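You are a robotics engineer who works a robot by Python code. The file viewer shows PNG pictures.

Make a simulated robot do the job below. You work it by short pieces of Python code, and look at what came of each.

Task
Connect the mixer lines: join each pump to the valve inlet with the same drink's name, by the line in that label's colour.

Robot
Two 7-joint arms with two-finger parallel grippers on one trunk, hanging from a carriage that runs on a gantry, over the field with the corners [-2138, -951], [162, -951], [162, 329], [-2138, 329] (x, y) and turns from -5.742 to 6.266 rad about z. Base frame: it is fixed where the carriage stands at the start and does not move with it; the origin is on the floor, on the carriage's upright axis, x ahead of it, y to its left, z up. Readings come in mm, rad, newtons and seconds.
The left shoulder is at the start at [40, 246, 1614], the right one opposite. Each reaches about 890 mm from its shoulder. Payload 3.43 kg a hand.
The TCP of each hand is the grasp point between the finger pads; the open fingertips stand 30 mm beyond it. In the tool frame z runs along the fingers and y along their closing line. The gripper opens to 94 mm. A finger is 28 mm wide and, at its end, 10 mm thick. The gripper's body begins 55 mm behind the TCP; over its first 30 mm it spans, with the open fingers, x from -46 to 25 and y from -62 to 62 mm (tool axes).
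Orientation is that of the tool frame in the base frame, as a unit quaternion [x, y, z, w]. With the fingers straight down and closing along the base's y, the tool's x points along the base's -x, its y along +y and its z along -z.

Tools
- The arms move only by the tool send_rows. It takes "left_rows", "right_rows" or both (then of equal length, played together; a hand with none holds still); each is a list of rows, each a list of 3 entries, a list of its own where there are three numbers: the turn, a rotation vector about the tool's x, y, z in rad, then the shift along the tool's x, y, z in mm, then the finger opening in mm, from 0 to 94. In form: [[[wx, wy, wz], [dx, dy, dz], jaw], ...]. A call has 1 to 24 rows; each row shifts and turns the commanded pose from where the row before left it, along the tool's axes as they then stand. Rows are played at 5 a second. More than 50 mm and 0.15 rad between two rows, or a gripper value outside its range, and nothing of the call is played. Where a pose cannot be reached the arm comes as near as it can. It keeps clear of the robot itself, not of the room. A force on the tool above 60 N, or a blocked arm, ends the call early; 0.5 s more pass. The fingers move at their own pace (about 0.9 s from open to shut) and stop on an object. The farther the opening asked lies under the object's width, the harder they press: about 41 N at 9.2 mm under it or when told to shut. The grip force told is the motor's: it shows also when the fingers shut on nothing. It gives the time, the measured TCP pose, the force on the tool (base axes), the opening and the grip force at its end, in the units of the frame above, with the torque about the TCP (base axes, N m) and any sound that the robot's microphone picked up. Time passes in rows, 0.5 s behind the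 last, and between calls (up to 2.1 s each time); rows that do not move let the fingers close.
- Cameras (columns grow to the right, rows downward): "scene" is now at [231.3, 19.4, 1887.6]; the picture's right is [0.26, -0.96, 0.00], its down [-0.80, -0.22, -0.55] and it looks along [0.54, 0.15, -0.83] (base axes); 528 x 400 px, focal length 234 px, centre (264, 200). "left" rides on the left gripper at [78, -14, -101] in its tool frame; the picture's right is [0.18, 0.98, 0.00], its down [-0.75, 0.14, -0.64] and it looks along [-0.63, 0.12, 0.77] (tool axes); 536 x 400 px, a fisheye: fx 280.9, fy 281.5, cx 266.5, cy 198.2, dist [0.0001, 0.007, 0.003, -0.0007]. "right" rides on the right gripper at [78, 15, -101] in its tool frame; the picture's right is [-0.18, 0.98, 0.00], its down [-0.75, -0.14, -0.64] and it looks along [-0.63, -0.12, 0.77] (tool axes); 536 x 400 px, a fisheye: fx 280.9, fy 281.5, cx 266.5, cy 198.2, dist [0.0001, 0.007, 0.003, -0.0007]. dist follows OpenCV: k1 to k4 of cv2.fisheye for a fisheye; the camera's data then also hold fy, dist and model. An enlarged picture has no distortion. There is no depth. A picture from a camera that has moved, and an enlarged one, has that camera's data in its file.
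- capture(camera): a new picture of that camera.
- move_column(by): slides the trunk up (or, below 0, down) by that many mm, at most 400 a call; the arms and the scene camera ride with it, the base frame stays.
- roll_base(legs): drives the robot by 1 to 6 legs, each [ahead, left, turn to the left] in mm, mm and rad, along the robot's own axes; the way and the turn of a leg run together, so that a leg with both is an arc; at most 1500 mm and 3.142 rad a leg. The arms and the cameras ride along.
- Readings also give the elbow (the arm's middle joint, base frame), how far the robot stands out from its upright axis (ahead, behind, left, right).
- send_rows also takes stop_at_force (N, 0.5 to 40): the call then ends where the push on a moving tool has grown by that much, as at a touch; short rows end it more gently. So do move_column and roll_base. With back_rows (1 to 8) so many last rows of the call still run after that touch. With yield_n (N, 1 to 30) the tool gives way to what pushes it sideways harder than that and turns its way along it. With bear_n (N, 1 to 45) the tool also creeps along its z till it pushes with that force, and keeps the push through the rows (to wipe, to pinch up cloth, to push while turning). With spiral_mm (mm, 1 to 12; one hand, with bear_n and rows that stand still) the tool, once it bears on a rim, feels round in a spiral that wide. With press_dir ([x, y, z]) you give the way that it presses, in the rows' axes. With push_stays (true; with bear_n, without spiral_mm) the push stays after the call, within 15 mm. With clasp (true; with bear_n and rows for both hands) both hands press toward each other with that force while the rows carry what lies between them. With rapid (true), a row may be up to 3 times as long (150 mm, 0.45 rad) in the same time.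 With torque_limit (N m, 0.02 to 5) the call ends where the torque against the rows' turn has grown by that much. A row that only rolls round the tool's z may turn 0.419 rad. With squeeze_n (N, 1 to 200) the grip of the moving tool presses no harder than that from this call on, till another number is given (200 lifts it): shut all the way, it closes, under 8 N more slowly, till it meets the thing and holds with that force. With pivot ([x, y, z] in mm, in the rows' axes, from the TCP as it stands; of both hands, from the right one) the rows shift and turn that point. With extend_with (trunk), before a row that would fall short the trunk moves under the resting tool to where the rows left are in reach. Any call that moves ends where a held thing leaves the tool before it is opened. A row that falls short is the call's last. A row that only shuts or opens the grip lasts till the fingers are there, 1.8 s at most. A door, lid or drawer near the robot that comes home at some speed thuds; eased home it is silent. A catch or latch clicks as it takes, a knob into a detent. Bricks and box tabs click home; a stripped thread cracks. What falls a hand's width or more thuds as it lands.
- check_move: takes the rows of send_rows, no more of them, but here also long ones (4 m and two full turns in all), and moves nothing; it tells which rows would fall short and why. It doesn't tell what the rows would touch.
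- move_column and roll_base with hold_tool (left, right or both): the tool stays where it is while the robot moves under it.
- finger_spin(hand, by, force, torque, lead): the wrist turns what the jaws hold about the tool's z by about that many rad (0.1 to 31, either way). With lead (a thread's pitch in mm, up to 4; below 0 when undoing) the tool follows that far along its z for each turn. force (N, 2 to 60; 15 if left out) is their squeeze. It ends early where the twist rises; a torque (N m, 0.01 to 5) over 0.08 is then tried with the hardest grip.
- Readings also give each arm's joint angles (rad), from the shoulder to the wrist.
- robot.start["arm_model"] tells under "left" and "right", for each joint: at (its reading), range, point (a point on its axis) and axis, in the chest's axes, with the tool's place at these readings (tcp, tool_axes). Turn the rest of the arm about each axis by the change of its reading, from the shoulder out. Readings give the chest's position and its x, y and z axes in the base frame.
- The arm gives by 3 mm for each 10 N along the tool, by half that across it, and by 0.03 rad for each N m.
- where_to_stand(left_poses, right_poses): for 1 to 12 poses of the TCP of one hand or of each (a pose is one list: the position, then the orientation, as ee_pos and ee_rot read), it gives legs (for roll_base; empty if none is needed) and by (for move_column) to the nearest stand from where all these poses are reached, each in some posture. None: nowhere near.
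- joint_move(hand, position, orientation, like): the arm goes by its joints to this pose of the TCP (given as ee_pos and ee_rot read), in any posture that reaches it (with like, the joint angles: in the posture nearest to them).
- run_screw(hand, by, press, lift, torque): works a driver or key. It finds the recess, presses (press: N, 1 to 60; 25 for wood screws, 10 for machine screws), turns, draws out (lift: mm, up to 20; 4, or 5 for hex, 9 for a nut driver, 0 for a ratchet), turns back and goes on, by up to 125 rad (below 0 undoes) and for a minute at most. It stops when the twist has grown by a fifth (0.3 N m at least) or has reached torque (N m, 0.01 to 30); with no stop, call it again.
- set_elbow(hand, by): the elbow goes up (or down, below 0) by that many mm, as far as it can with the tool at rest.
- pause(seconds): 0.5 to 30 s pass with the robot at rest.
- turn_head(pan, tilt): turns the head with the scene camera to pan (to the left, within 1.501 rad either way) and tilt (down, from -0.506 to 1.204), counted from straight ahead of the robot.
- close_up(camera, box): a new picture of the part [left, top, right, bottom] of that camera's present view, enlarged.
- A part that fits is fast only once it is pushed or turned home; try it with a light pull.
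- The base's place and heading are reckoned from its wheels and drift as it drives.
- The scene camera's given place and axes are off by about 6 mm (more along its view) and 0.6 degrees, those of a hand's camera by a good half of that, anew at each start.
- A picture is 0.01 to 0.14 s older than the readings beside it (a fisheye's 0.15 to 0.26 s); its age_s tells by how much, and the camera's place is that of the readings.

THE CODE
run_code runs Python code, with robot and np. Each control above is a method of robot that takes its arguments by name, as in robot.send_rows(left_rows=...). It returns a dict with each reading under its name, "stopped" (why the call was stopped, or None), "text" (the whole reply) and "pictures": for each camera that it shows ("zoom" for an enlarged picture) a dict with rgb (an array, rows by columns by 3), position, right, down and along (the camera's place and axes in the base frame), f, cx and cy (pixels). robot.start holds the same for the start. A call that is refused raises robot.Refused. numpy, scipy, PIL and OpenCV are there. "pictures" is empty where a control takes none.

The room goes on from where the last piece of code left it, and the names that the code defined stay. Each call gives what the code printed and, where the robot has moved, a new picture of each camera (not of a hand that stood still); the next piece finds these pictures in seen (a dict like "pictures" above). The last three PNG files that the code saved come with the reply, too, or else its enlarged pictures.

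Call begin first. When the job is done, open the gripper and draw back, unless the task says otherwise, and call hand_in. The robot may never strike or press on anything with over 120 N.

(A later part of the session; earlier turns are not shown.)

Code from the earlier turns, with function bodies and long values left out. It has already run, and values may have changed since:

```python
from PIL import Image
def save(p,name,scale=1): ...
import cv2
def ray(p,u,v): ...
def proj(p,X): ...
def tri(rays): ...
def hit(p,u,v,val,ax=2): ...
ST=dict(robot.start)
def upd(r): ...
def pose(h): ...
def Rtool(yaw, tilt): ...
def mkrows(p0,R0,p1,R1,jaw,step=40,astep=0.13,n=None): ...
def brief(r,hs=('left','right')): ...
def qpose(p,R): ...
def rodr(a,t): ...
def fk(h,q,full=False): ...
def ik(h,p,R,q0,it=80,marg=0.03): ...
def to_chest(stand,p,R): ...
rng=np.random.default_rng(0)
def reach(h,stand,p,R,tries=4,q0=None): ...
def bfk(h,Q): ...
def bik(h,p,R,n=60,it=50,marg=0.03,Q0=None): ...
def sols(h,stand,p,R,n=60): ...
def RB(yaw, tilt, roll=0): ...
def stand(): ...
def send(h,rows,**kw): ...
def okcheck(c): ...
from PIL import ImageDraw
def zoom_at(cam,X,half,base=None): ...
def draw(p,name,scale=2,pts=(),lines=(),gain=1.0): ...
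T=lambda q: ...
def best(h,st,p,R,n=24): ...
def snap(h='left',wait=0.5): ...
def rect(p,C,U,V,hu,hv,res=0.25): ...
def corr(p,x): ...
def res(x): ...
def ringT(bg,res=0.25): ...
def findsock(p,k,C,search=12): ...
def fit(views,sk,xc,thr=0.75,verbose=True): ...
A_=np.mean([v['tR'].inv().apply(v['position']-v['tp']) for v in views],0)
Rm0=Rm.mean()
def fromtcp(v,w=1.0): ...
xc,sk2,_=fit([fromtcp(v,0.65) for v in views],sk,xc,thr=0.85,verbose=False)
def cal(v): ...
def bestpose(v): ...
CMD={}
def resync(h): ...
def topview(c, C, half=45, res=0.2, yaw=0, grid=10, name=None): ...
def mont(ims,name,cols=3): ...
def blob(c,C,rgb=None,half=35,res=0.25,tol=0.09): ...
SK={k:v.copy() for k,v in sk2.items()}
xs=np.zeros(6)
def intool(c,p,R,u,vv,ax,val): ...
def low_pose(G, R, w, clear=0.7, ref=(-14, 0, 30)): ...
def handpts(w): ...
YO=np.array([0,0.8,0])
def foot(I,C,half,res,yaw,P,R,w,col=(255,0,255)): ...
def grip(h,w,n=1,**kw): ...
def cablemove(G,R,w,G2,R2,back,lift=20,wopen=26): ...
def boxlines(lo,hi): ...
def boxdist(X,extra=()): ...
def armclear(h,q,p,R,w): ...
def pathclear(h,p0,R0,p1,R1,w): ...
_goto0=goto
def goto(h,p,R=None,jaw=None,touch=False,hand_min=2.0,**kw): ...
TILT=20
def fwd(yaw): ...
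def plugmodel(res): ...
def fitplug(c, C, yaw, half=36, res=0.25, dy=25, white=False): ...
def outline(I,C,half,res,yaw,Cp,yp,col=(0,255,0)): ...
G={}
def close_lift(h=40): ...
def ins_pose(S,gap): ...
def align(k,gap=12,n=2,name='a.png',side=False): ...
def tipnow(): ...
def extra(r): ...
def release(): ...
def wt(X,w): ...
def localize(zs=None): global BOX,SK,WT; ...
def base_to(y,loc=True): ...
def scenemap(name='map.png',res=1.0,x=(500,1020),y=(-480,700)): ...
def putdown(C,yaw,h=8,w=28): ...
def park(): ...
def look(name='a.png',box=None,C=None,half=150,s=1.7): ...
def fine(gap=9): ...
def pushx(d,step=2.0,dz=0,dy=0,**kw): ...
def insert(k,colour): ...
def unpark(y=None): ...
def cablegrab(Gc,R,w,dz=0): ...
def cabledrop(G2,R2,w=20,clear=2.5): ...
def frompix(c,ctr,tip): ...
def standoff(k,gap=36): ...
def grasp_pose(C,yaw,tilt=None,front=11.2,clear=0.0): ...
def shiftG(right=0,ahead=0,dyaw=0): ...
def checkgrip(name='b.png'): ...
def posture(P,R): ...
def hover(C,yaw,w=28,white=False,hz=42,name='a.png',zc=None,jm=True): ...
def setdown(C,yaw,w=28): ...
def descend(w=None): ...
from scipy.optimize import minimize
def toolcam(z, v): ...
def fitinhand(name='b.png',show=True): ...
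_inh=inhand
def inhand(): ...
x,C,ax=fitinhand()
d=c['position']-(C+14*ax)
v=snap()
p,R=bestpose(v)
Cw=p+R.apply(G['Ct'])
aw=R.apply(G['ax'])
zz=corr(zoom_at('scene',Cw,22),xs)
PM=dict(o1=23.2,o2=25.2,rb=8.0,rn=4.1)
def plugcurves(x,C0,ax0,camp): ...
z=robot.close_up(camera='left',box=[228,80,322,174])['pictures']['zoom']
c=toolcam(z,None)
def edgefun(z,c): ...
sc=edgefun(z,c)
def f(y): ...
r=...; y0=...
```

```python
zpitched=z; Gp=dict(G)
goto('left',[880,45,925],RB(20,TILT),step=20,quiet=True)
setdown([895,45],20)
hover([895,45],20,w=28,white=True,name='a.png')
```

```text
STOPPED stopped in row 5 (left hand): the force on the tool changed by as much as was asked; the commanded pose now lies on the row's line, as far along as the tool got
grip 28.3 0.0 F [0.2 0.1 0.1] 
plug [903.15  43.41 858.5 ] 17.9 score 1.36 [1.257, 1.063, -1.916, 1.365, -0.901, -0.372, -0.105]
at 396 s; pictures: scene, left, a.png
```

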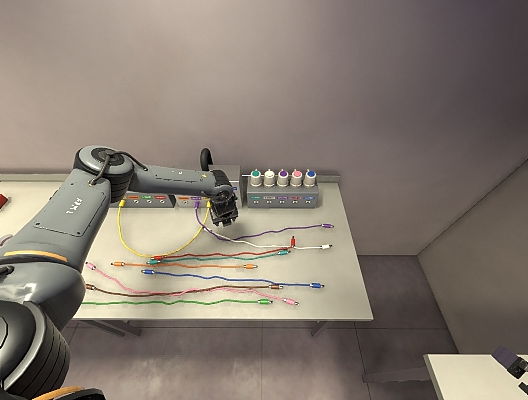

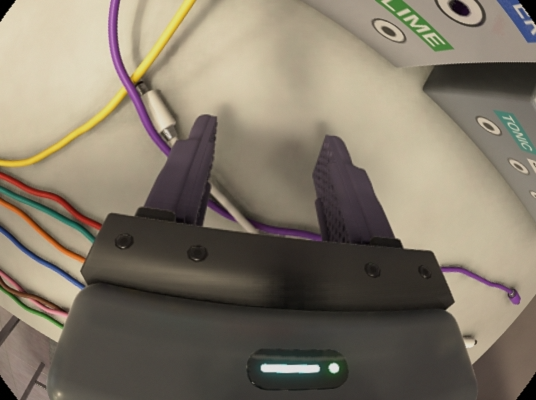

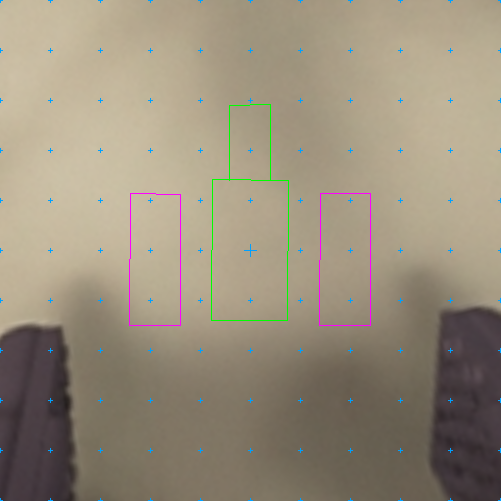

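```python
def survey(C,yaw=0,half=130,res=0.33,z=1010,name='a.png',tilt=25):
    R=RB(yaw,tilt); P=np.array([C[0],C[1],z])-fwd(yaw)*(25+0.12*(z-900)); goto('left',P,R,jaw=94,quiet=True,squeeze_n=200)
    c=cal(snap()); G['sv']=c; G['svC']=(np.array([C[0],C[1],856.]),half,res)
    I=topview(c,[C[0],C[1],856],half=half,res=res,grid=20); d=ImageDraw.Draw(I)
    for g in np.arange(-(half//20)*20,half+1,40):
        d.text(((g+half)/res-8,2),'%d'%(C[1]-g),fill=(0,0,255)); d.text((2,(g+half)/res-5),'%d'%(C[0]-g),fill=(0,0,255))
    I.save(name)
survey([860,60],half=120)
```

```text
at 398 s; pictures: scene, left, a.png
```

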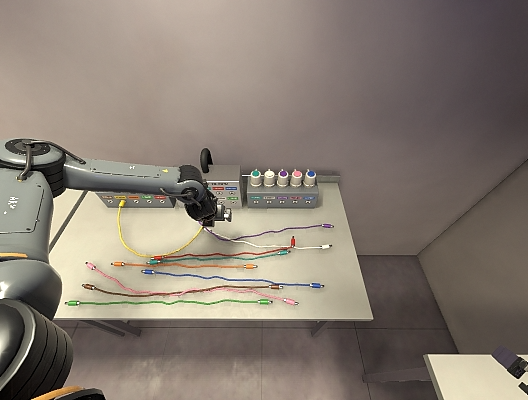

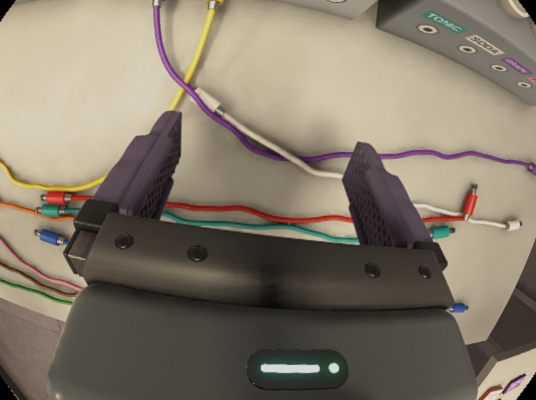

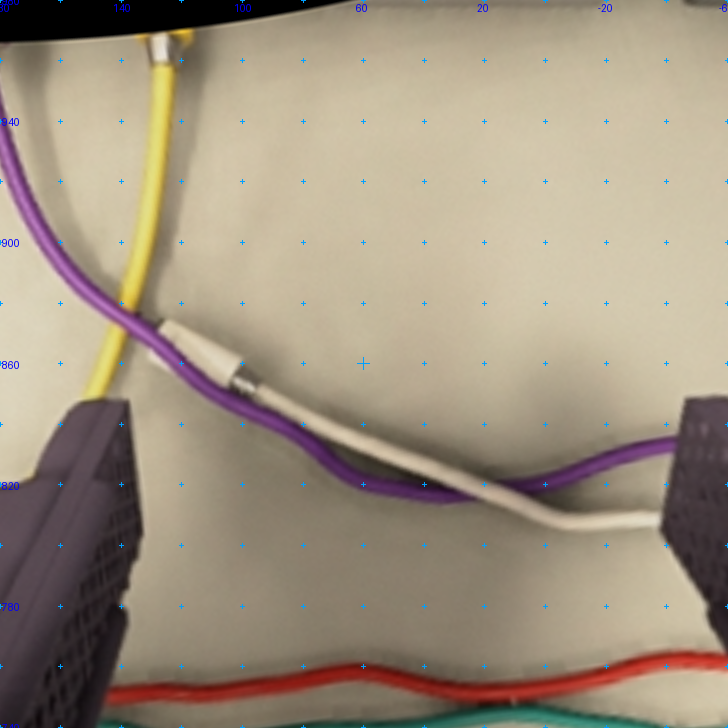

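```python
R=RB(88,25); Gc=[808,-28]; P=low_pose(Gc,R,16)
goto('left',P+[0,-10,50],R,jaw=50,quiet=True)
v1=snap(); C=[Gc[0],Gc[1],855]
foot(topview(cal(v1),C,half=50,res=0.25),C,50,0.25,0,P-R.apply(YO),R,16).save('a.png')
```

```text
at 401 s; pictures: scene, left, a.png
```

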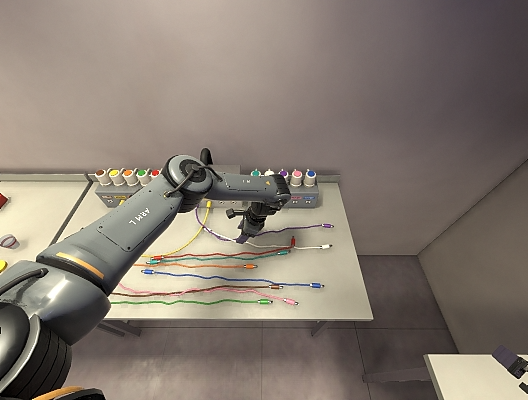

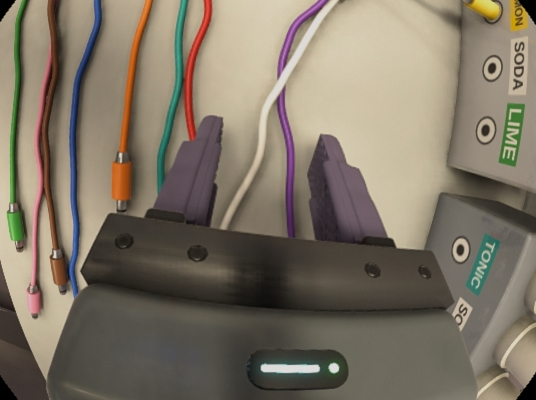

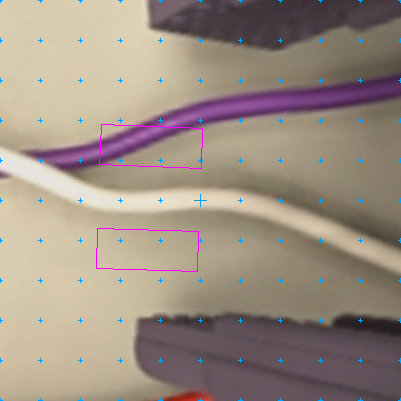

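```python
R=RB(74,25)
if cablegrab([802,-54],R,18):
    P=CMD['left'][0]; goto('left',[P[0]+10,P[1]-70,898],RB(74,25),step=12)
    goto('left',[815,-125,897],RB(66,25),step=12)
    save(snap(),'a.png',1.3); look('b.png',C=[830,-80,880],s=1.4,half=110)
```

```text
grip 18.2 0.0 F [ 0.5 -0.1 -0.5] 
left at [801.8 -51.5 883.9] err [ 0.57  2.27 -0.21] ang 0.17 F [-0.1 -0.2 -0.4] w 18.2
grip 4.9 19.9 F [-0.1  0.6  0. ] 
left at [ 801.5 -124.5  898.2] err [ 0.25 -0.48  0.2 ] ang 0.17 F [-0.2  0.2  0.1] w 4.9
left at [ 816.  -125.4  897.4] err [ 1.  -0.4  0.4] ang 0.24 F [-0.1 -0.2 -0.6] w 4.9
at 410 s; pictures: scene, left, a.png, b.png
```

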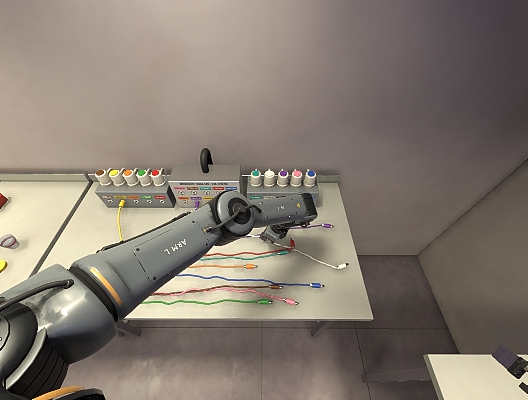

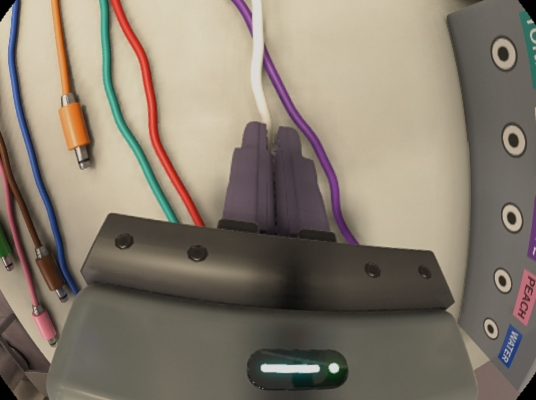

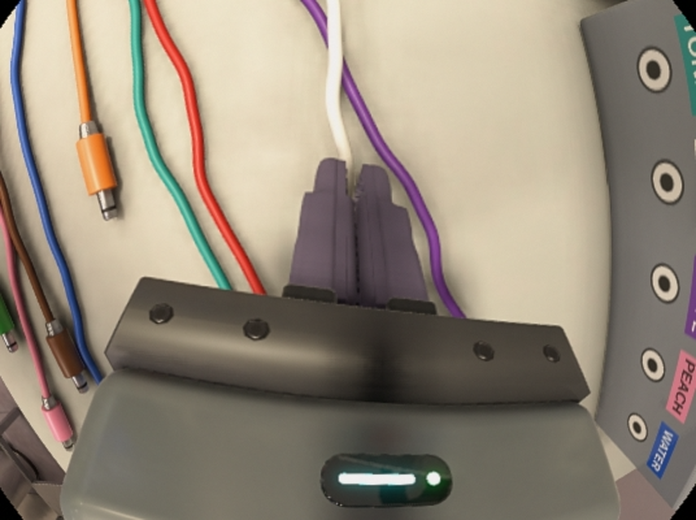

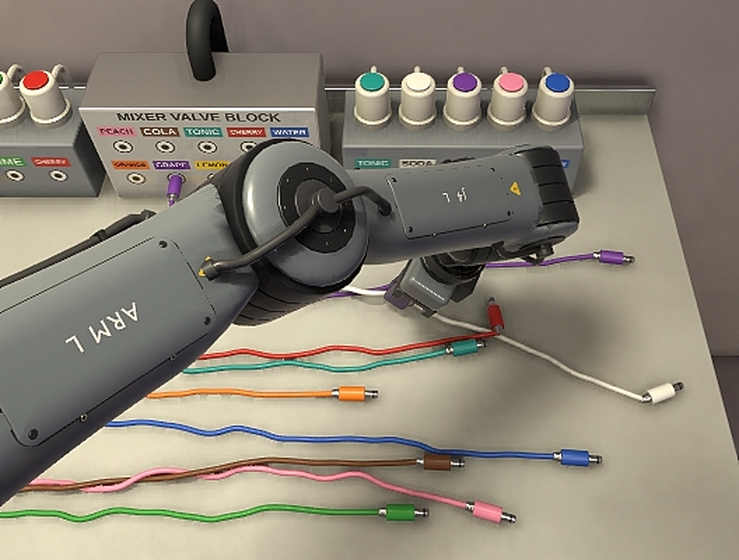

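```python
goto('left',[812,-125,889],RB(68,25),step=5,stop_at_force=3,touch=True,quiet=True)
grip('left',14,n=3,squeeze_n=200); goto('left',[812,-125,960],quiet=True)
survey([860,20],half=120)
```

```text
grip 14.4 0.1 F [-0.8 -0.1  0.5]
at 415 s; pictures: scene, left, a.png
```

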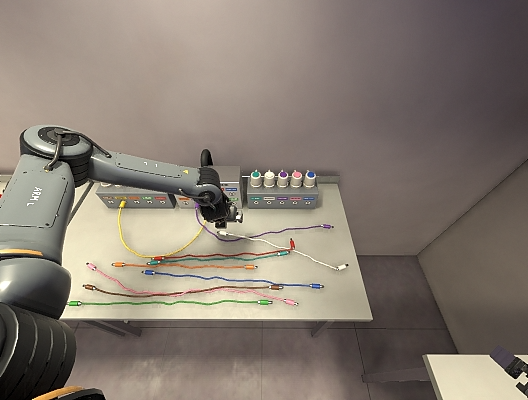

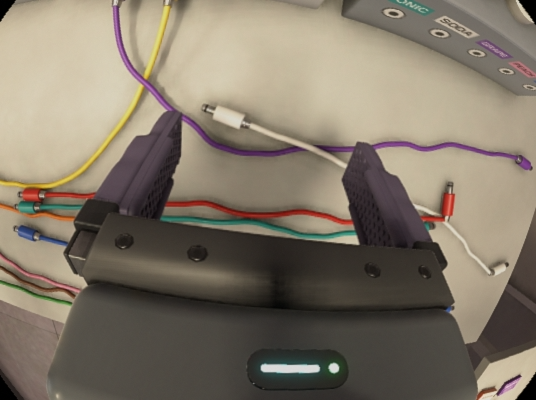

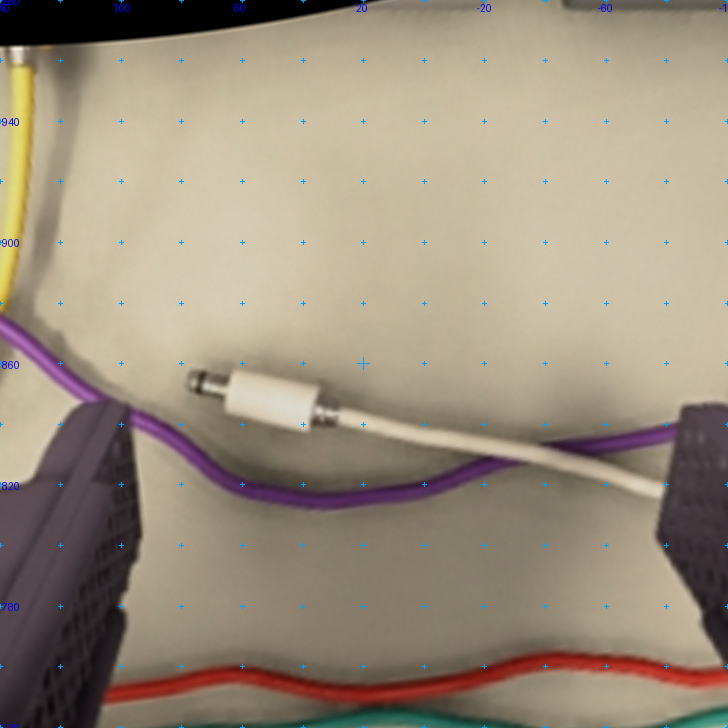

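```python
ZP=858.8
hover([848,50],77,w=26,white=True,jm=False)
def zoomhand(): return robot.close_up(camera='left',box=[228,80,322,174])['pictures']['zoom']
descend(26); Z=[zoomhand()]
r=grip('left',0); v=snap(); G['pg'],G['Rg']=bestpose(v); G['vc']=v; inhand(); Z.append(zoomhand())
goto('left',CMD['left'][0]+[0,0,30],step=10); upd(robot.pause(seconds=1)); Z.append(zoomhand())
mont([q['rgb'] for q in Z],'b.png')
```

```text
plug [847.45  48.69 858.8 ] 76.0 score 7.76 [1.265, 0.824, -1.927, 1.082, -1.234, -0.15, 0.904]
grip 25.5 0.1 F [-0.7 -0.2 -0.3] 
at grasp: err [-0.4  -0.84  0.31] F [ 0.8 -1.  -0.1]
grip 14.1 41.2 F [ 1.   0.  -0.2] 
left at [843.8  38.1 915.4] err [-0.42  0.76  1.9 ] ang 0.18 F [-0.3  0.3 -0.1] w 14.1
at 427 s; pictures: scene, left, a.png, b.png
```

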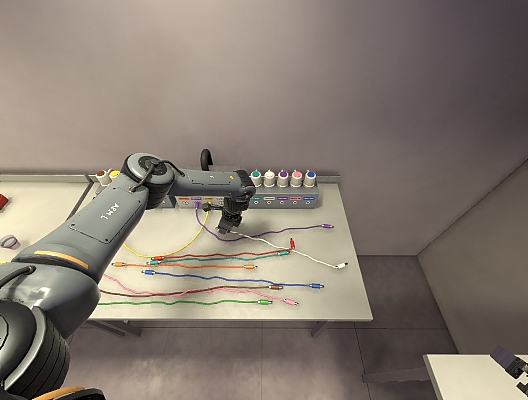

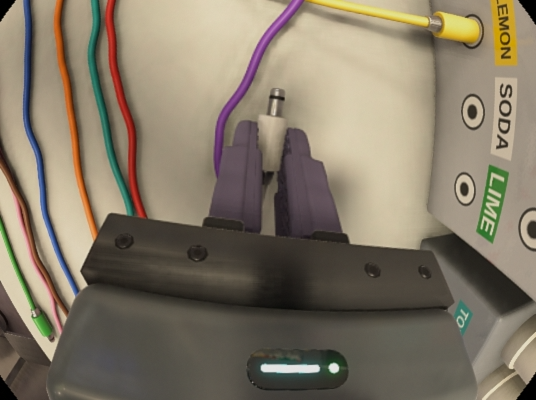

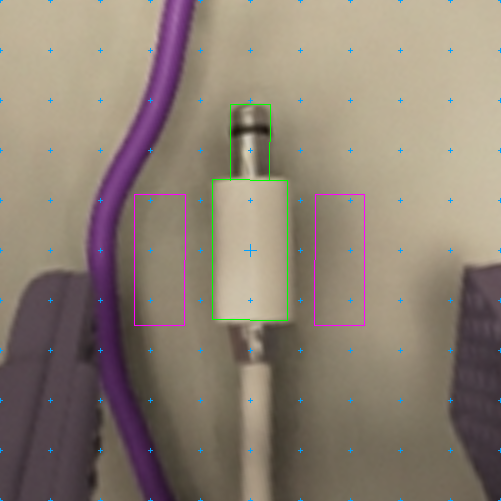

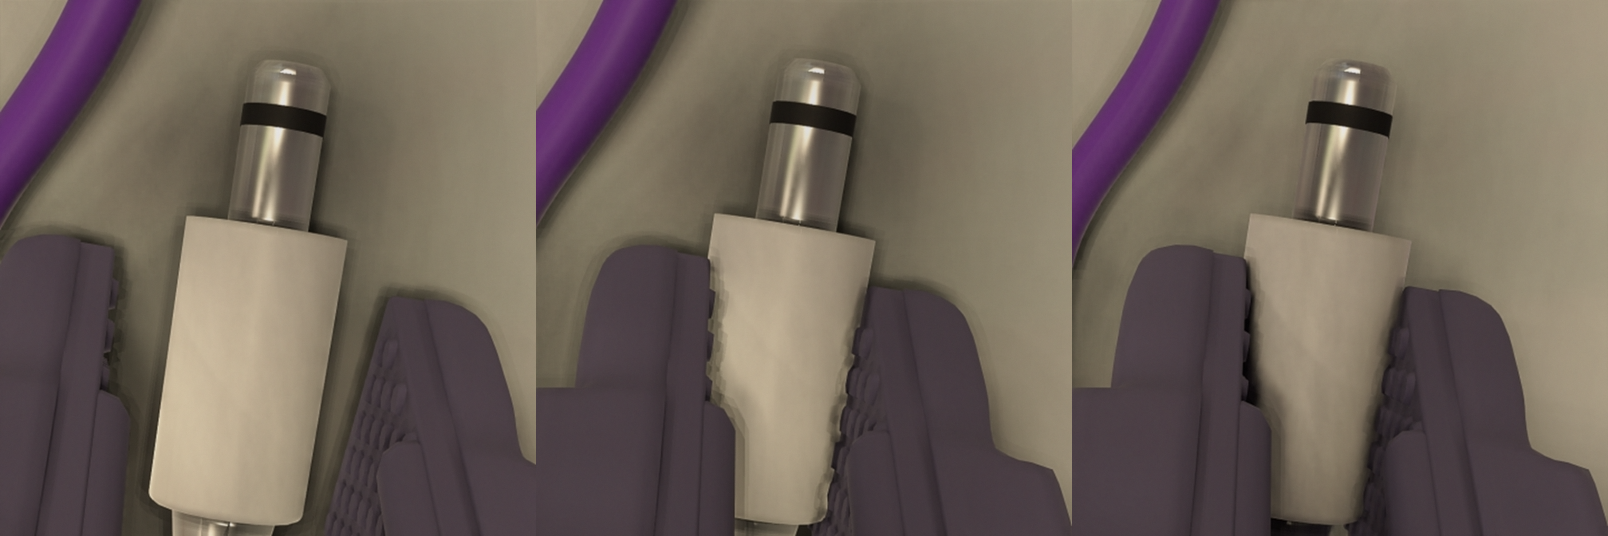

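```python
def plugcurves(x,C0,ax0,camp):
    ds,dl,pit,yw,dh=x; up0=np.cross(ax0,[0,1,0]); up0*=-np.sign(up0[2]); lat=np.array([0,1.,0])
    a=np.radians(pit); ax=ax0*np.cos(a)+up0*np.sin(a); ax=ax+lat*np.radians(yw); ax/=np.linalg.norm(ax)
    C=C0+ds*ax0+dl*lat+(dh+14*abs(np.sin(a))-8*(1-np.cos(a)))*up0   # rests on one end of its body
    up=camp-(C+20*ax); up-=ax*(up@ax); up/=np.linalg.norm(up); la=np.cross(up,ax)
    def arc(s,r,m0,m1,n=17): t=np.radians(np.linspace(m0,m1,n))[:,None]; return C+s*ax+r*(np.cos(t)*up+np.sin(t)*la)
    def line(s0,s1,r,n=8): return C+np.linspace(s0,s1,n)[:,None]*ax+r*la
    rb,rn=PM['rb'],PM['rn']
    cur=[arc(PM['o1'],rn+.1,-75,75),arc(PM['o2'],rn+.1,-75,75),arc(14,rb,-80,80,25),line(15.5,22,rn),line(15.5,22,-rn)]
    return cur+[arc(14,rb,105,143,6),arc(14,rb,-143,-105,6),arc(-PM['L'],rb,-78,78,25),line(-12,12,rb),line(-12,12,-rb)],C,ax
def overlay(z,x,idx):
    c=toolcam(z,None); cur,_,_=plugcurves(x,G['Ct0'],G['ax0'],c['position'])
    im=Image.fromarray(np.clip(255*(z['rgb']/255.)**(1/1.3),0,255).astype(np.uint8)); d=ImageDraw.Draw(im)
    for i in idx:
        for u,v in proj(c,cur[i]): d.point((u,v),fill=(0,255,255)); d.point((u+1,v),fill=(0,255,255))
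    return im
PM.update(rb=8.0,rn=4.0,L=14.0)
sc=edgefun(Z[0],toolcam(Z[0],None)); W0=(1,1,1.6,.4,.4,0,0,1.6,.5,.5)
def f(y):
    PM.update(o1=y[4],o2=y[5],L=y[6]); return sc([y[0],y[1],y[2]*6,y[3]*3,0],W0)
best_=None
for t in range(14):
    y0=np.array([0,-0.3,-0.5,0,24.3,26.4,14])+rng.normal(0,1,7)*[.5,.3,.3,.2,.4,.4,.5]
    r=minimize(f,y0,method='Nelder-Mead',options=dict(initial_simplex=y0+np.vstack([np.zeros(7),0.25*np.eye(7)]),maxfev=500))
    if best_ is None or r.fun<best_.fun: best_=r
y0=best_.x; f(y0); print(y0,y0[2]*6,best_.fun); I1=overlay(Z[0],[y0[0],y0[1],y0[2]*6,y0[3]*3,0],(0,1,2,3,4,7,8,9))
def fitz(z,W=(1,1,1.6,.4,.4),rng_=4):
    sc=edgefun(z,toolcam(z,None))
    cand=sorted((sc([ds,0,p,0,0],W),ds,p) for ds in np.arange(-rng_,rng_+.1,0.25) for p in range(-16,25,2))[:6]; out=[]
    for _,ds,p in cand:
        y=np.array([ds,0,p/6,0]); r=minimize(lambda y:sc([y[0],y[1],y[2]*6,y[3]*3,0],W)+0.02*y[3]**2,y,method='Nelder-Mead',options=dict(initial_simplex=y+np.vstack([np.zeros(4),0.25*np.eye(4)]),maxfev=150)); out.append((r.fun,r.x))
    f,y=min(out,key=lambda t:t[0]); x=[y[0],y[1],y[2]*6,y[3]*3,0]; print('along %.1f side %.1f pitch %.1f yaw %.1f score %.2f'%(*x[:4],-f)); return x
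x2=fitz(Z[2]); I2=overlay(Z[2],x2,range(5)); x3=fitz(zpitched,rng_=6); I3=overlay(zpitched,x3,range(7)); mont([I1,I2,I3],'a.png')
```

```text
[ 0.28  1.29 -0.89 -0.27 24.82 24.85 13.67] -5.332988515617095 -27.591060068436192
along 0.3 side 0.3 pitch -4.5 yaw -0.0 score 15.90
along -2.9 side 0.0 pitch 7.3 yaw 0.7 score 12.60
at 427 s; pictures: a.png
```

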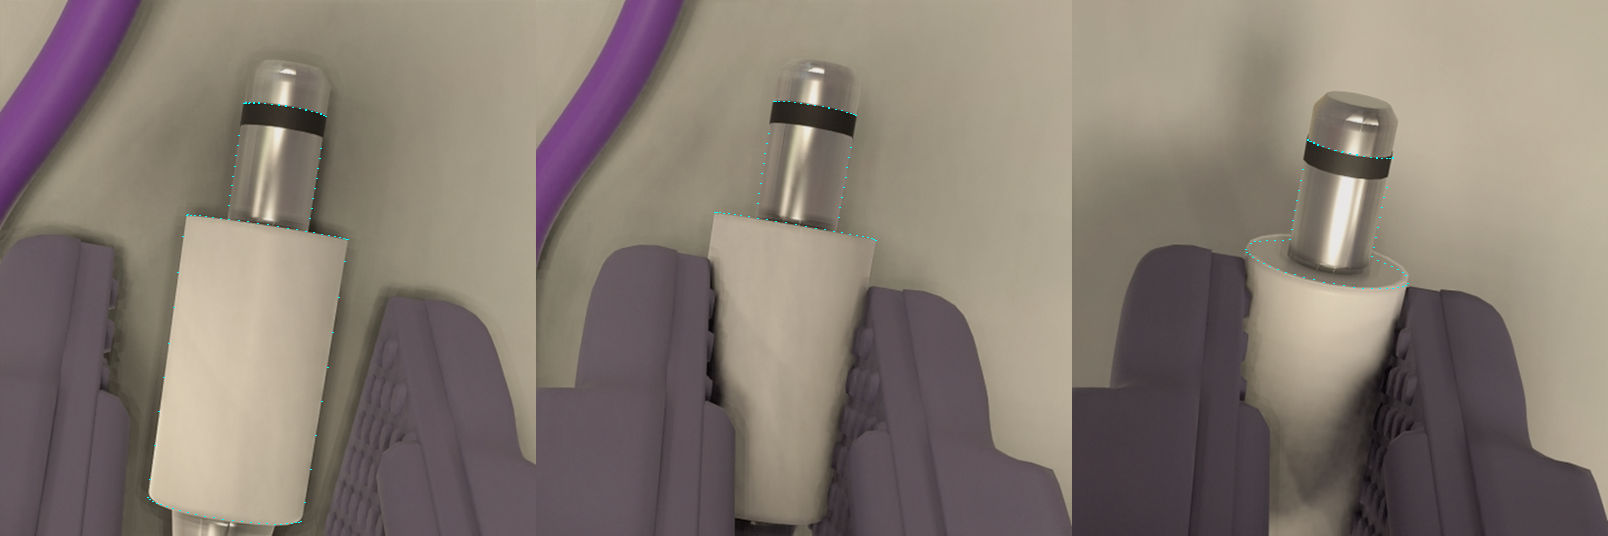

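```python
PM.update(o1=22.65,o2=24.85,L=13.8)
x2=fitz(Z[2]); x3=fitz(zpitched,rng_=6); x0_=fitz(Z[0],W0)
_,C,ax=plugcurves(x2,G['Ct0'],G['ax0'],A_)
goto('left',[850,20,925],RB(80,TILT),quiet=True)
v=snap(); p,R=bestpose(v); Cw=p+R.apply(C); aw=R.apply(ax); C0=p+R.apply(G['Ct0']); a0=R.apply(G['ax0'])
zz=corr(zoom_at('scene',Cw,16),xs); draw(zz,'a.png',2,pts=[C0+a0*s for s in(-22,14,29)],lines=[[Cw-22*aw,Cw+29*aw]])
```

```text
along 0.4 side 0.4 pitch -3.6 yaw -0.2 score 12.39
along -2.6 side 0.1 pitch 8.7 yaw -0.2 score 10.62
along 0.4 side 1.3 pitch -4.5 yaw -0.8 score 24.53
at 428 s; pictures: scene, left, a.png
```

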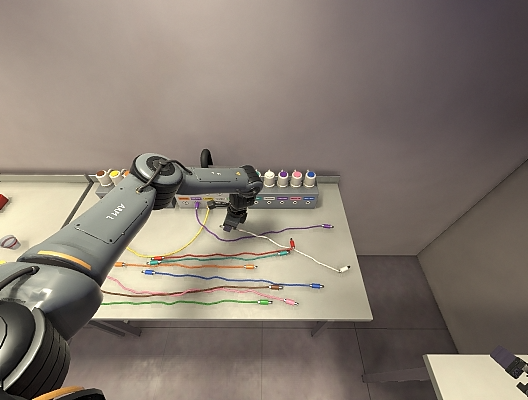

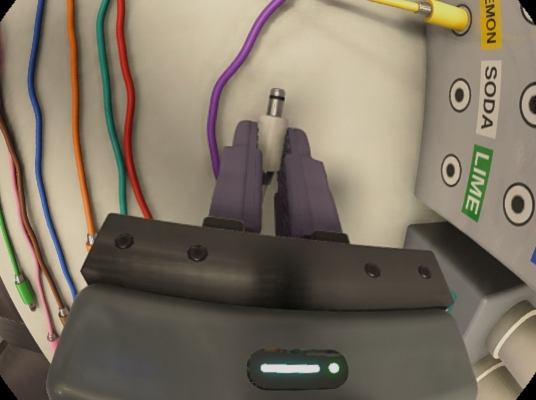

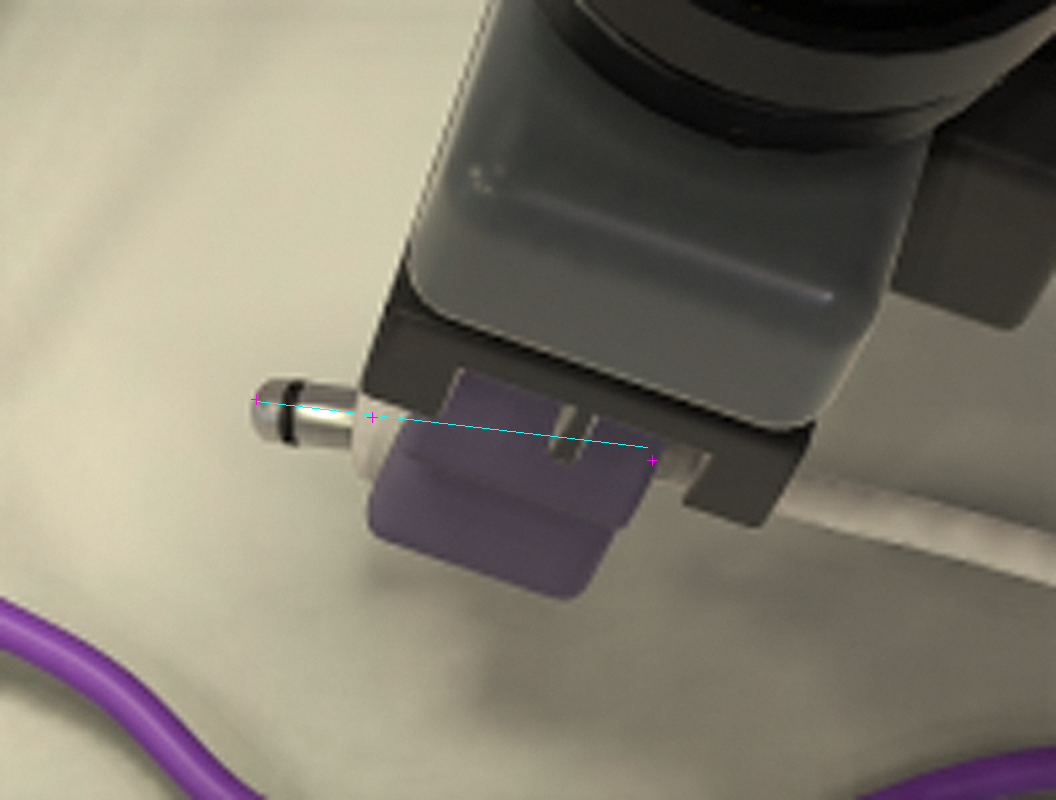

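```python
def measure(name=None):
    z=zoomhand(); x=fitz(z); _,C,ax=plugcurves(x,G['Ct0'],G['ax0'],A_)
    G['Ct']=C; G['ax']=ax; G['tip']=C+29*ax; G['x']=x
    G['tilt']=float(np.clip(np.degrees(np.arctan2(ax[2],ax[0])),15,32)); G['ov']=overlay(z,x,range(5))
    if name: G['ov'].save(name)
def ins_pose(S,gap):
    R=RB(0,G['tilt']); return np.array(S)-[gap,0,0]-R.apply(G['tip']),R
def standoff(k,gap=36):
    measure()
    P,R=ins_pose(SK[k],gap); goto('left',P,R,step=20,quiet=True)
    v=snap(); c=cal(v); f=findsock(c,k,SK[k],search=8)
    if f and f[1]>0.75:
        X=hit(c,*f[0],SK[k][2]); print('socket seen: dx,dy',(X-SK[k])[:2],'score',round(f[1],2)); G['S']=SK[k]+0.7*(X-SK[k])
    else: print('socket not seen',f); G['S']=SK[k].copy()
    measure(); print('tilt',round(G['tilt'],1)); G['ov'].resize((400,400)).save('c.png')
k='Vsoda'
goto('left',[875,55,925],RB(35,TILT),step=20,quiet=True)
standoff(k)
if abs(G['x'][2])<7 and insert(k,'white'): park(); base_to(-220); scenemap()
```

```text
along 0.4 side 0.4 pitch -3.7 yaw -0.2 score 12.84
socket seen: dx,dy [0.67 0.59] score 0.91
along 0.4 side 0.3 pitch -3.9 yaw -0.2 score 12.72
tilt 23.9
clear at home [41.6  3.7 34.7] camera 17.8
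fine [array([ 0.4, -1.7]), array([0.3, 0.9]), array([0.3, 0.6])]
depth [ 7.95 -0.79 -0.26] F [-2.9 -1.1  3.3] w 14.1 []
depth [13.42 -0.43 -0.2 ] F [-9.3  0.5  3.8] w 14.1 []
depth [14.67 -0.03 -1.42] F [-8.9 -0.6  3.6] w 14.1 ['heard: snap']
depth [14.82 -0.05 -1.34] F [ 0.2 -0.7 -1. ] w 14.1 []
depth [14.86  0.06 -1.25] F [ 2.5 -1.5 -1.6] w 14.1 []
depth [14.86  0.06 -1.25] F [ 0.6 -1.7  0.1] w 14.1 []
grip 27.1 0.1 F [-0.2 -0.5 -0.7] 
DONE Vsoda 4
base [158.5, -222.1, -0.798] None
localized 23 [ 0.38 -0.55] -0.0 med 0.1
at 458 s; pictures: scene, right, left, c.png, b.png, map.png
```

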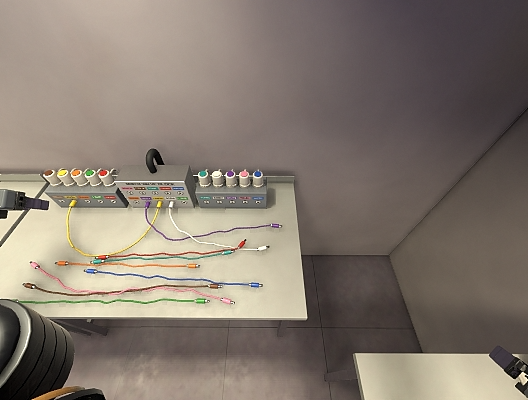

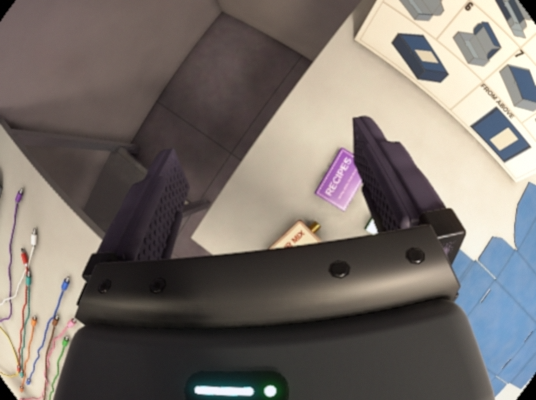

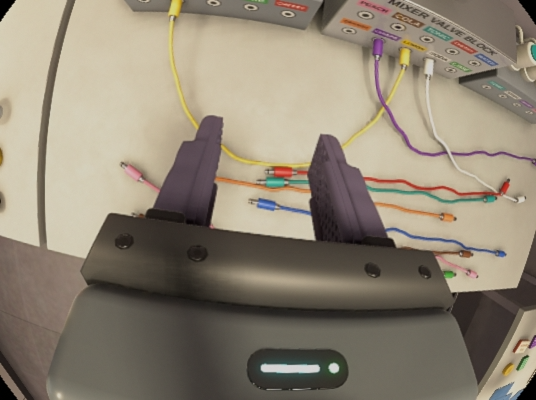

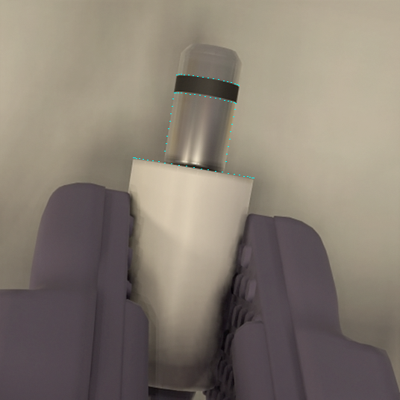

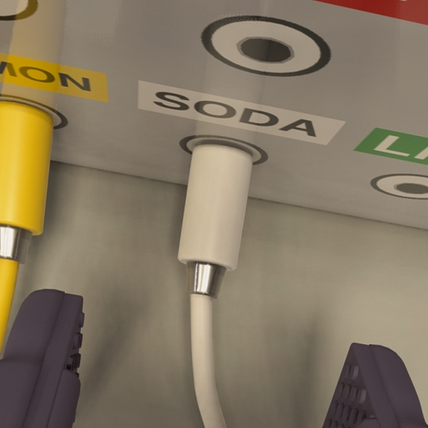

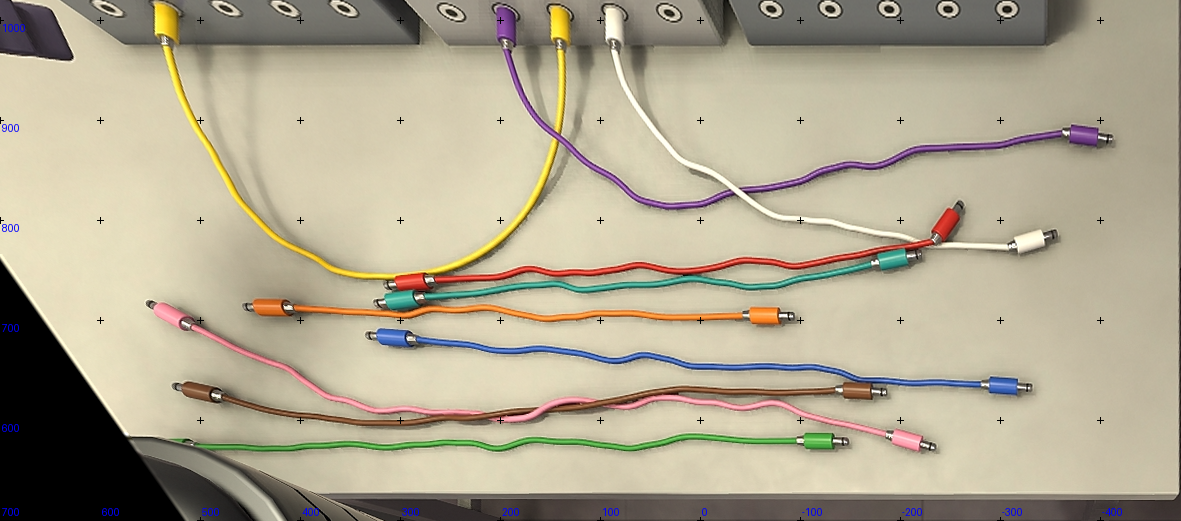

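```python
hover([797,-246],-30,w=24)
```

```text
posture [1.1, 1.337, -1.395, 1.908, -1.075, -0.436, -0.84]
plug [ 793.6  -245.89  858.8 ] -32.6 score 6.25 [0.867, 1.206, -1.504, 1.689, -0.682, -0.496, -1.033]
at 464 s; pictures: scene, left, a.png
```

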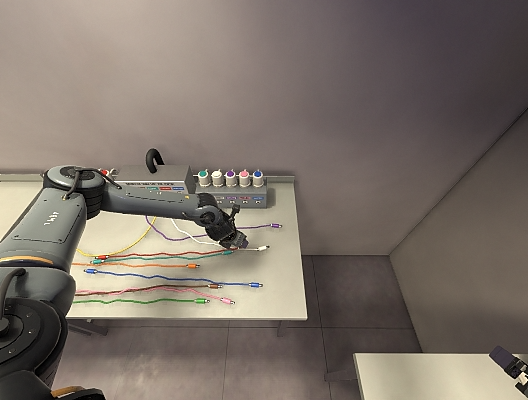

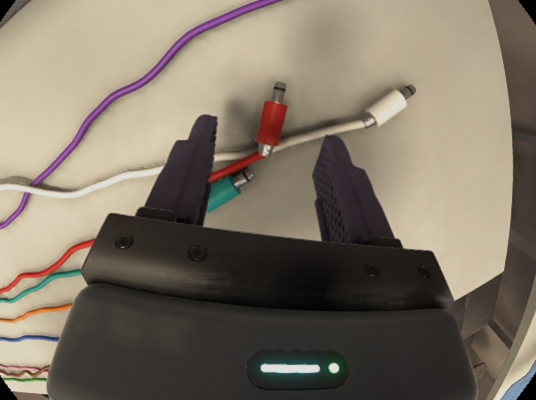

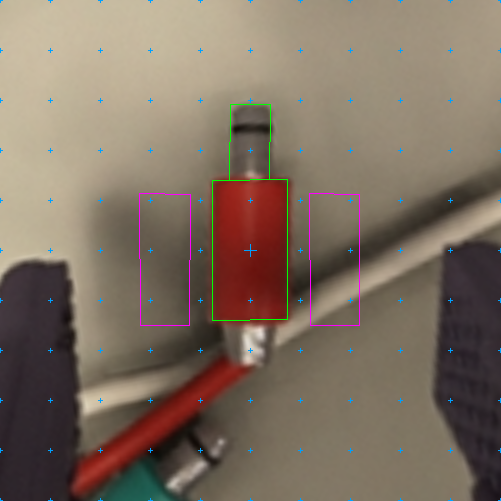

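```python
def shallow(clear=6.5,w=24,front=11.2):
    P,R=grasp_pose(G['C'],G['yaw'],clear=clear,front=front)
    grip('left',w,squeeze_n=200); goto('left',P+[0,0,15],R,quiet=True); goto('left',P,R,step=4,stop_at_force=3,touch=True,quiet=True)
    r=grip('left',0); v=snap(); G['pg'],G['Rg']=bestpose(v); inhand()
    if r['left_gripper_width']<9: raise RuntimeError('missed')
    goto('left',CMD['left'][0]+[0,0,20],step=10,quiet=True)
shallow()
setdown([828,-228],-70,w=24)
save(snap(),'a.png',1.2)
```

```text
grip 24.2 0.0 F [-0.3 -0.1  1.1] 
grip 14.5 40.7 F [ 0.1 -0.1 -0.4] 
grip 24.3 0.0 F [-0.4  0.1  0.1]
at 474 s; pictures: scene, left, a.png
```

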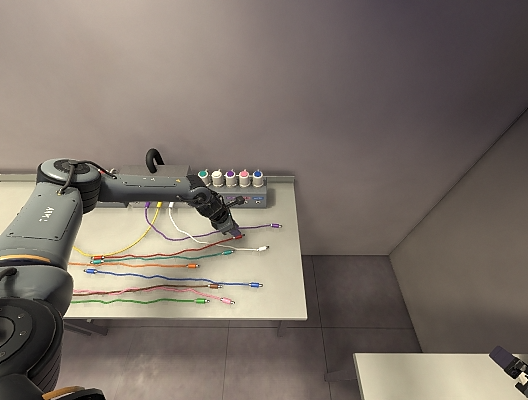

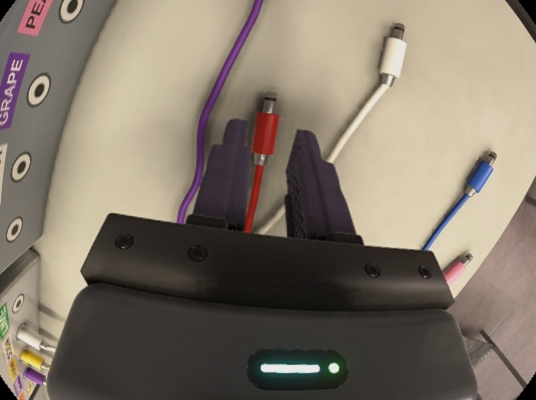

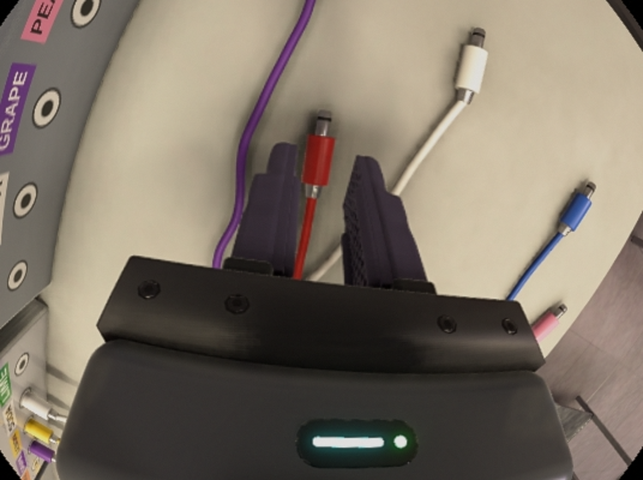

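```python
def pick(w=None,h=30):
    descend(w); r=grip('left',0); v=snap(); G['pg'],G['Rg']=bestpose(v); G['vc']=v; inhand()
    if r['left_gripper_width']<12 or r['left_gripper_width']>16.5: raise RuntimeError('odd grip')
    goto('left',CMD['left'][0]+[0,0,h],step=12,quiet=True)
hover([828,-228],-72,w=28,jm=False)
pick(); k='Vcherry'
goto('left',[850,-130,985],RB(-55,TILT),step=25,quiet=True)
goto('left',[875,20,995],RB(-20,TILT),step=25,quiet=True)
standoff(k); look('b.png',C=[830,50,900],s=1.4,half=130)
```

```text
plug [ 829.26 -230.58  858.8 ] -69.8 score 6.16 [0.958, 1.251, -1.607, 1.47, -0.602, -0.023, -1.873]
grip 28.6 0.1 F [-0.3 -0.6 -0.8] 
Traceback (most recent call last):
  File "code87", line 7, in <module>
    pick(); k='Vcherry'
    ~~~~^^
  File "code87", line 3, in pick
    descend(w); r=grip('left',0); v=snap(); G['pg'],G['Rg']=bestpose(v); G['vc']=v; inhand()
    ~~~~~~~^^^
  File "code71", line 12, in descend
    goto('left',CMD['left'][0]-[0,0,e[2]],step=3,stop_at_force=3,touch=True,K=0,quiet=True); v=snap(); p,Rr=bestpose(v); e=p-P
    ~~~~^^^^^^^^^^^^^^^^^^^^^^^^^^^^^^^^^^^^^^^^^^^^^^^^^^^^^^^^^^^^^^^^^^^^^^^^^^^^^^^^^^^
  File "code36", line 27, in goto
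    if cl[0]<5 or cl[1]<hand_min or cl[2]<-2: raise RuntimeError('clearance arm/hand/table %s'%cl)
                                              ^^^^^^^^^^^^^^^^^^^^^^^^^^^^^^^^^^^^^^^^^^^^^^^^^^^^
RuntimeError: clearance arm/hand/table [ 90.24 105.81  -2.22]
at 480 s; pictures: scene, left, a.png
```

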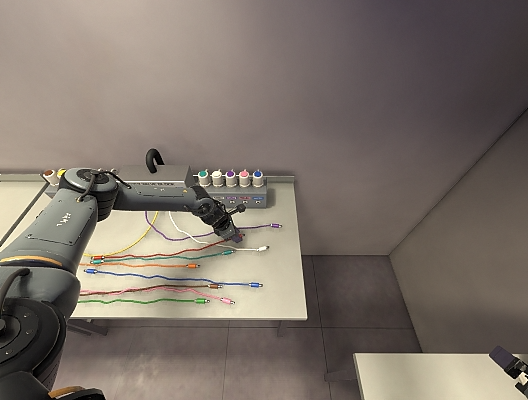

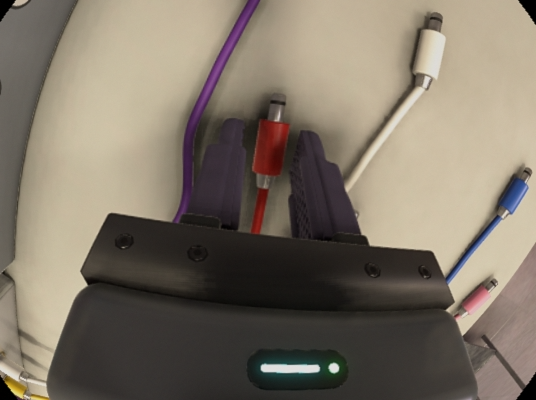

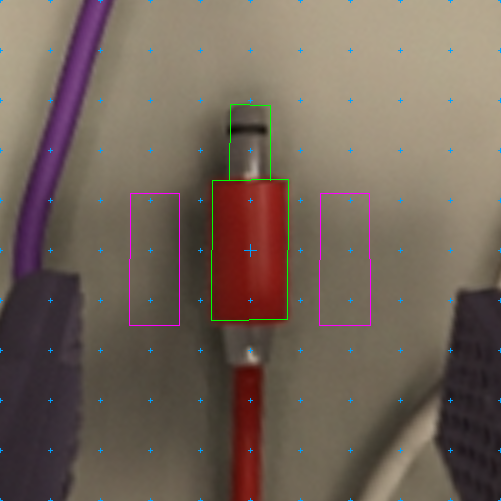

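```python
def goto(h,p,R=None,jaw=None,touch=False,hand_min=2.0,**kw):
    p0,R0=CMD[h]; p=np.array(p,float); R=R0 if R is None else R
    w=max(ST[h+'_gripper_width'],jaw or 0); cl,q=pathclear(h,p0,R0,p,R,w)
    if cl[0]<5 or cl[1]<hand_min or cl[2]<(-4 if 'stop_at_force' in kw else -2.5): raise RuntimeError('clearance arm/hand/table %s'%cl)
    r=_goto0(h,p,R,jaw,**kw); F=np.linalg.norm(r[h+'_contact_force'])
    if not touch and (r.get('stopped') or F>6): raise RuntimeError('unexpected contact %.1f %s'%(F,r.get('stopped')))
    return r
pick(); k='Vcherry'
goto('left',[850,-130,985],RB(-55,TILT),step=25,quiet=True)
goto('left',[875,20,995],RB(-20,TILT),step=25,quiet=True)
standoff(k); look('b.png',C=[830,50,900],s=1.4,half=130)
```

```text
grip 28.6 0.0 F [-0.5  0.1  0.2] 
STOPPED stopped in row 3 (left hand): the force on the tool changed by as much as was asked; the commanded pose now lies on the row's line, as far along as the tool got
at grasp: err [-0.7  -0.88 -0.52] F [ 0.3 -0.5  0. ]
grip 14.5 40.9 F [0.1 0.3 0.5] 
along -0.5 side 0.3 pitch -2.0 yaw 0.4 score 13.64
socket seen: dx,dy [ 0.28 -0.27] score 0.86
along -0.5 side 0.3 pitch -2.2 yaw 0.5 score 13.93
tilt 22.0
at 493 s; pictures: scene, left, c.png, b.png
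```

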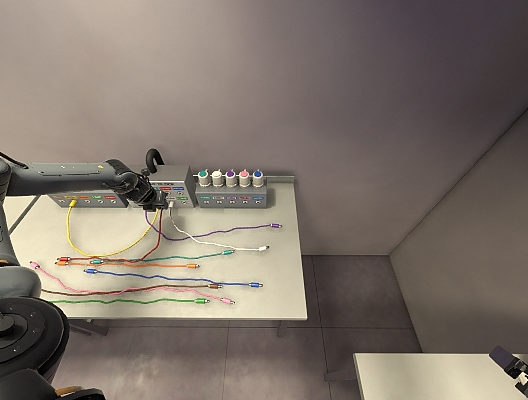

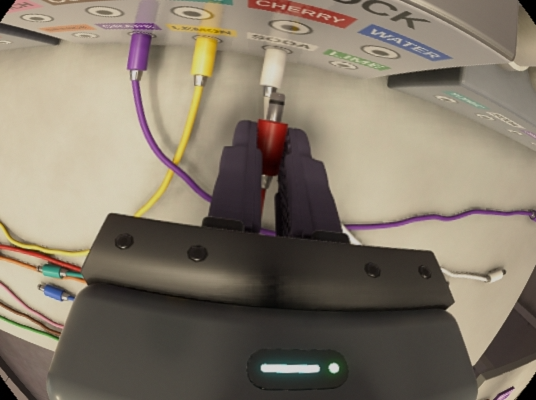

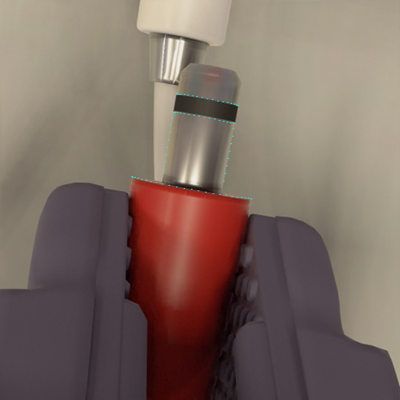

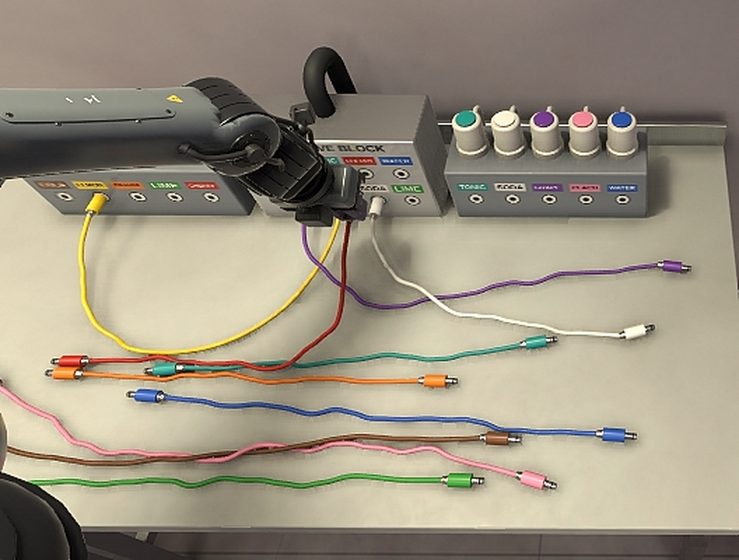

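```python
if insert(k,'red'): park(); base_to(130); scenemap()
```

```text
clear at home [62.5  1.6 97.4] camera 17.5
fine [array([ 0.2, -1.3]), array([0.3, 0.9]), array([-0.5,  1.3])]
depth [ 5.1  -1.63  0.6 ] F [0.5 0.6 2.5] w 14.5 ['stopped in row 7 (left hand): the force on the tool changed ']
depth [11.49  1.53 -0.48] F [-12.3  -2.6  11.7] w 14.5 []
depth [14.64  0.42  0.8 ] F [-8.7 -2.3  9. ] w 14.5 ['heard: snap']
depth [14.64  0.38  0.78] F [ 0.7 -0.1  3.4] w 14.5 []
depth [14.63  0.41  0.84] F [5.6 0.6 1.2] w 14.5 []
depth [14.63  0.38  0.84] F [-1.  -1.9  5.6] w 14.5 []
grip 26.2 0.0 F [0.5 0.1 0.3] 
DONE Vcherry 5
base [162.7, 136.4, -0.8] None
localized 20 [-0.15  0.02] 0.0 med 0.04
at 514 s; pictures: scene, right, left, b.png, map.png
```

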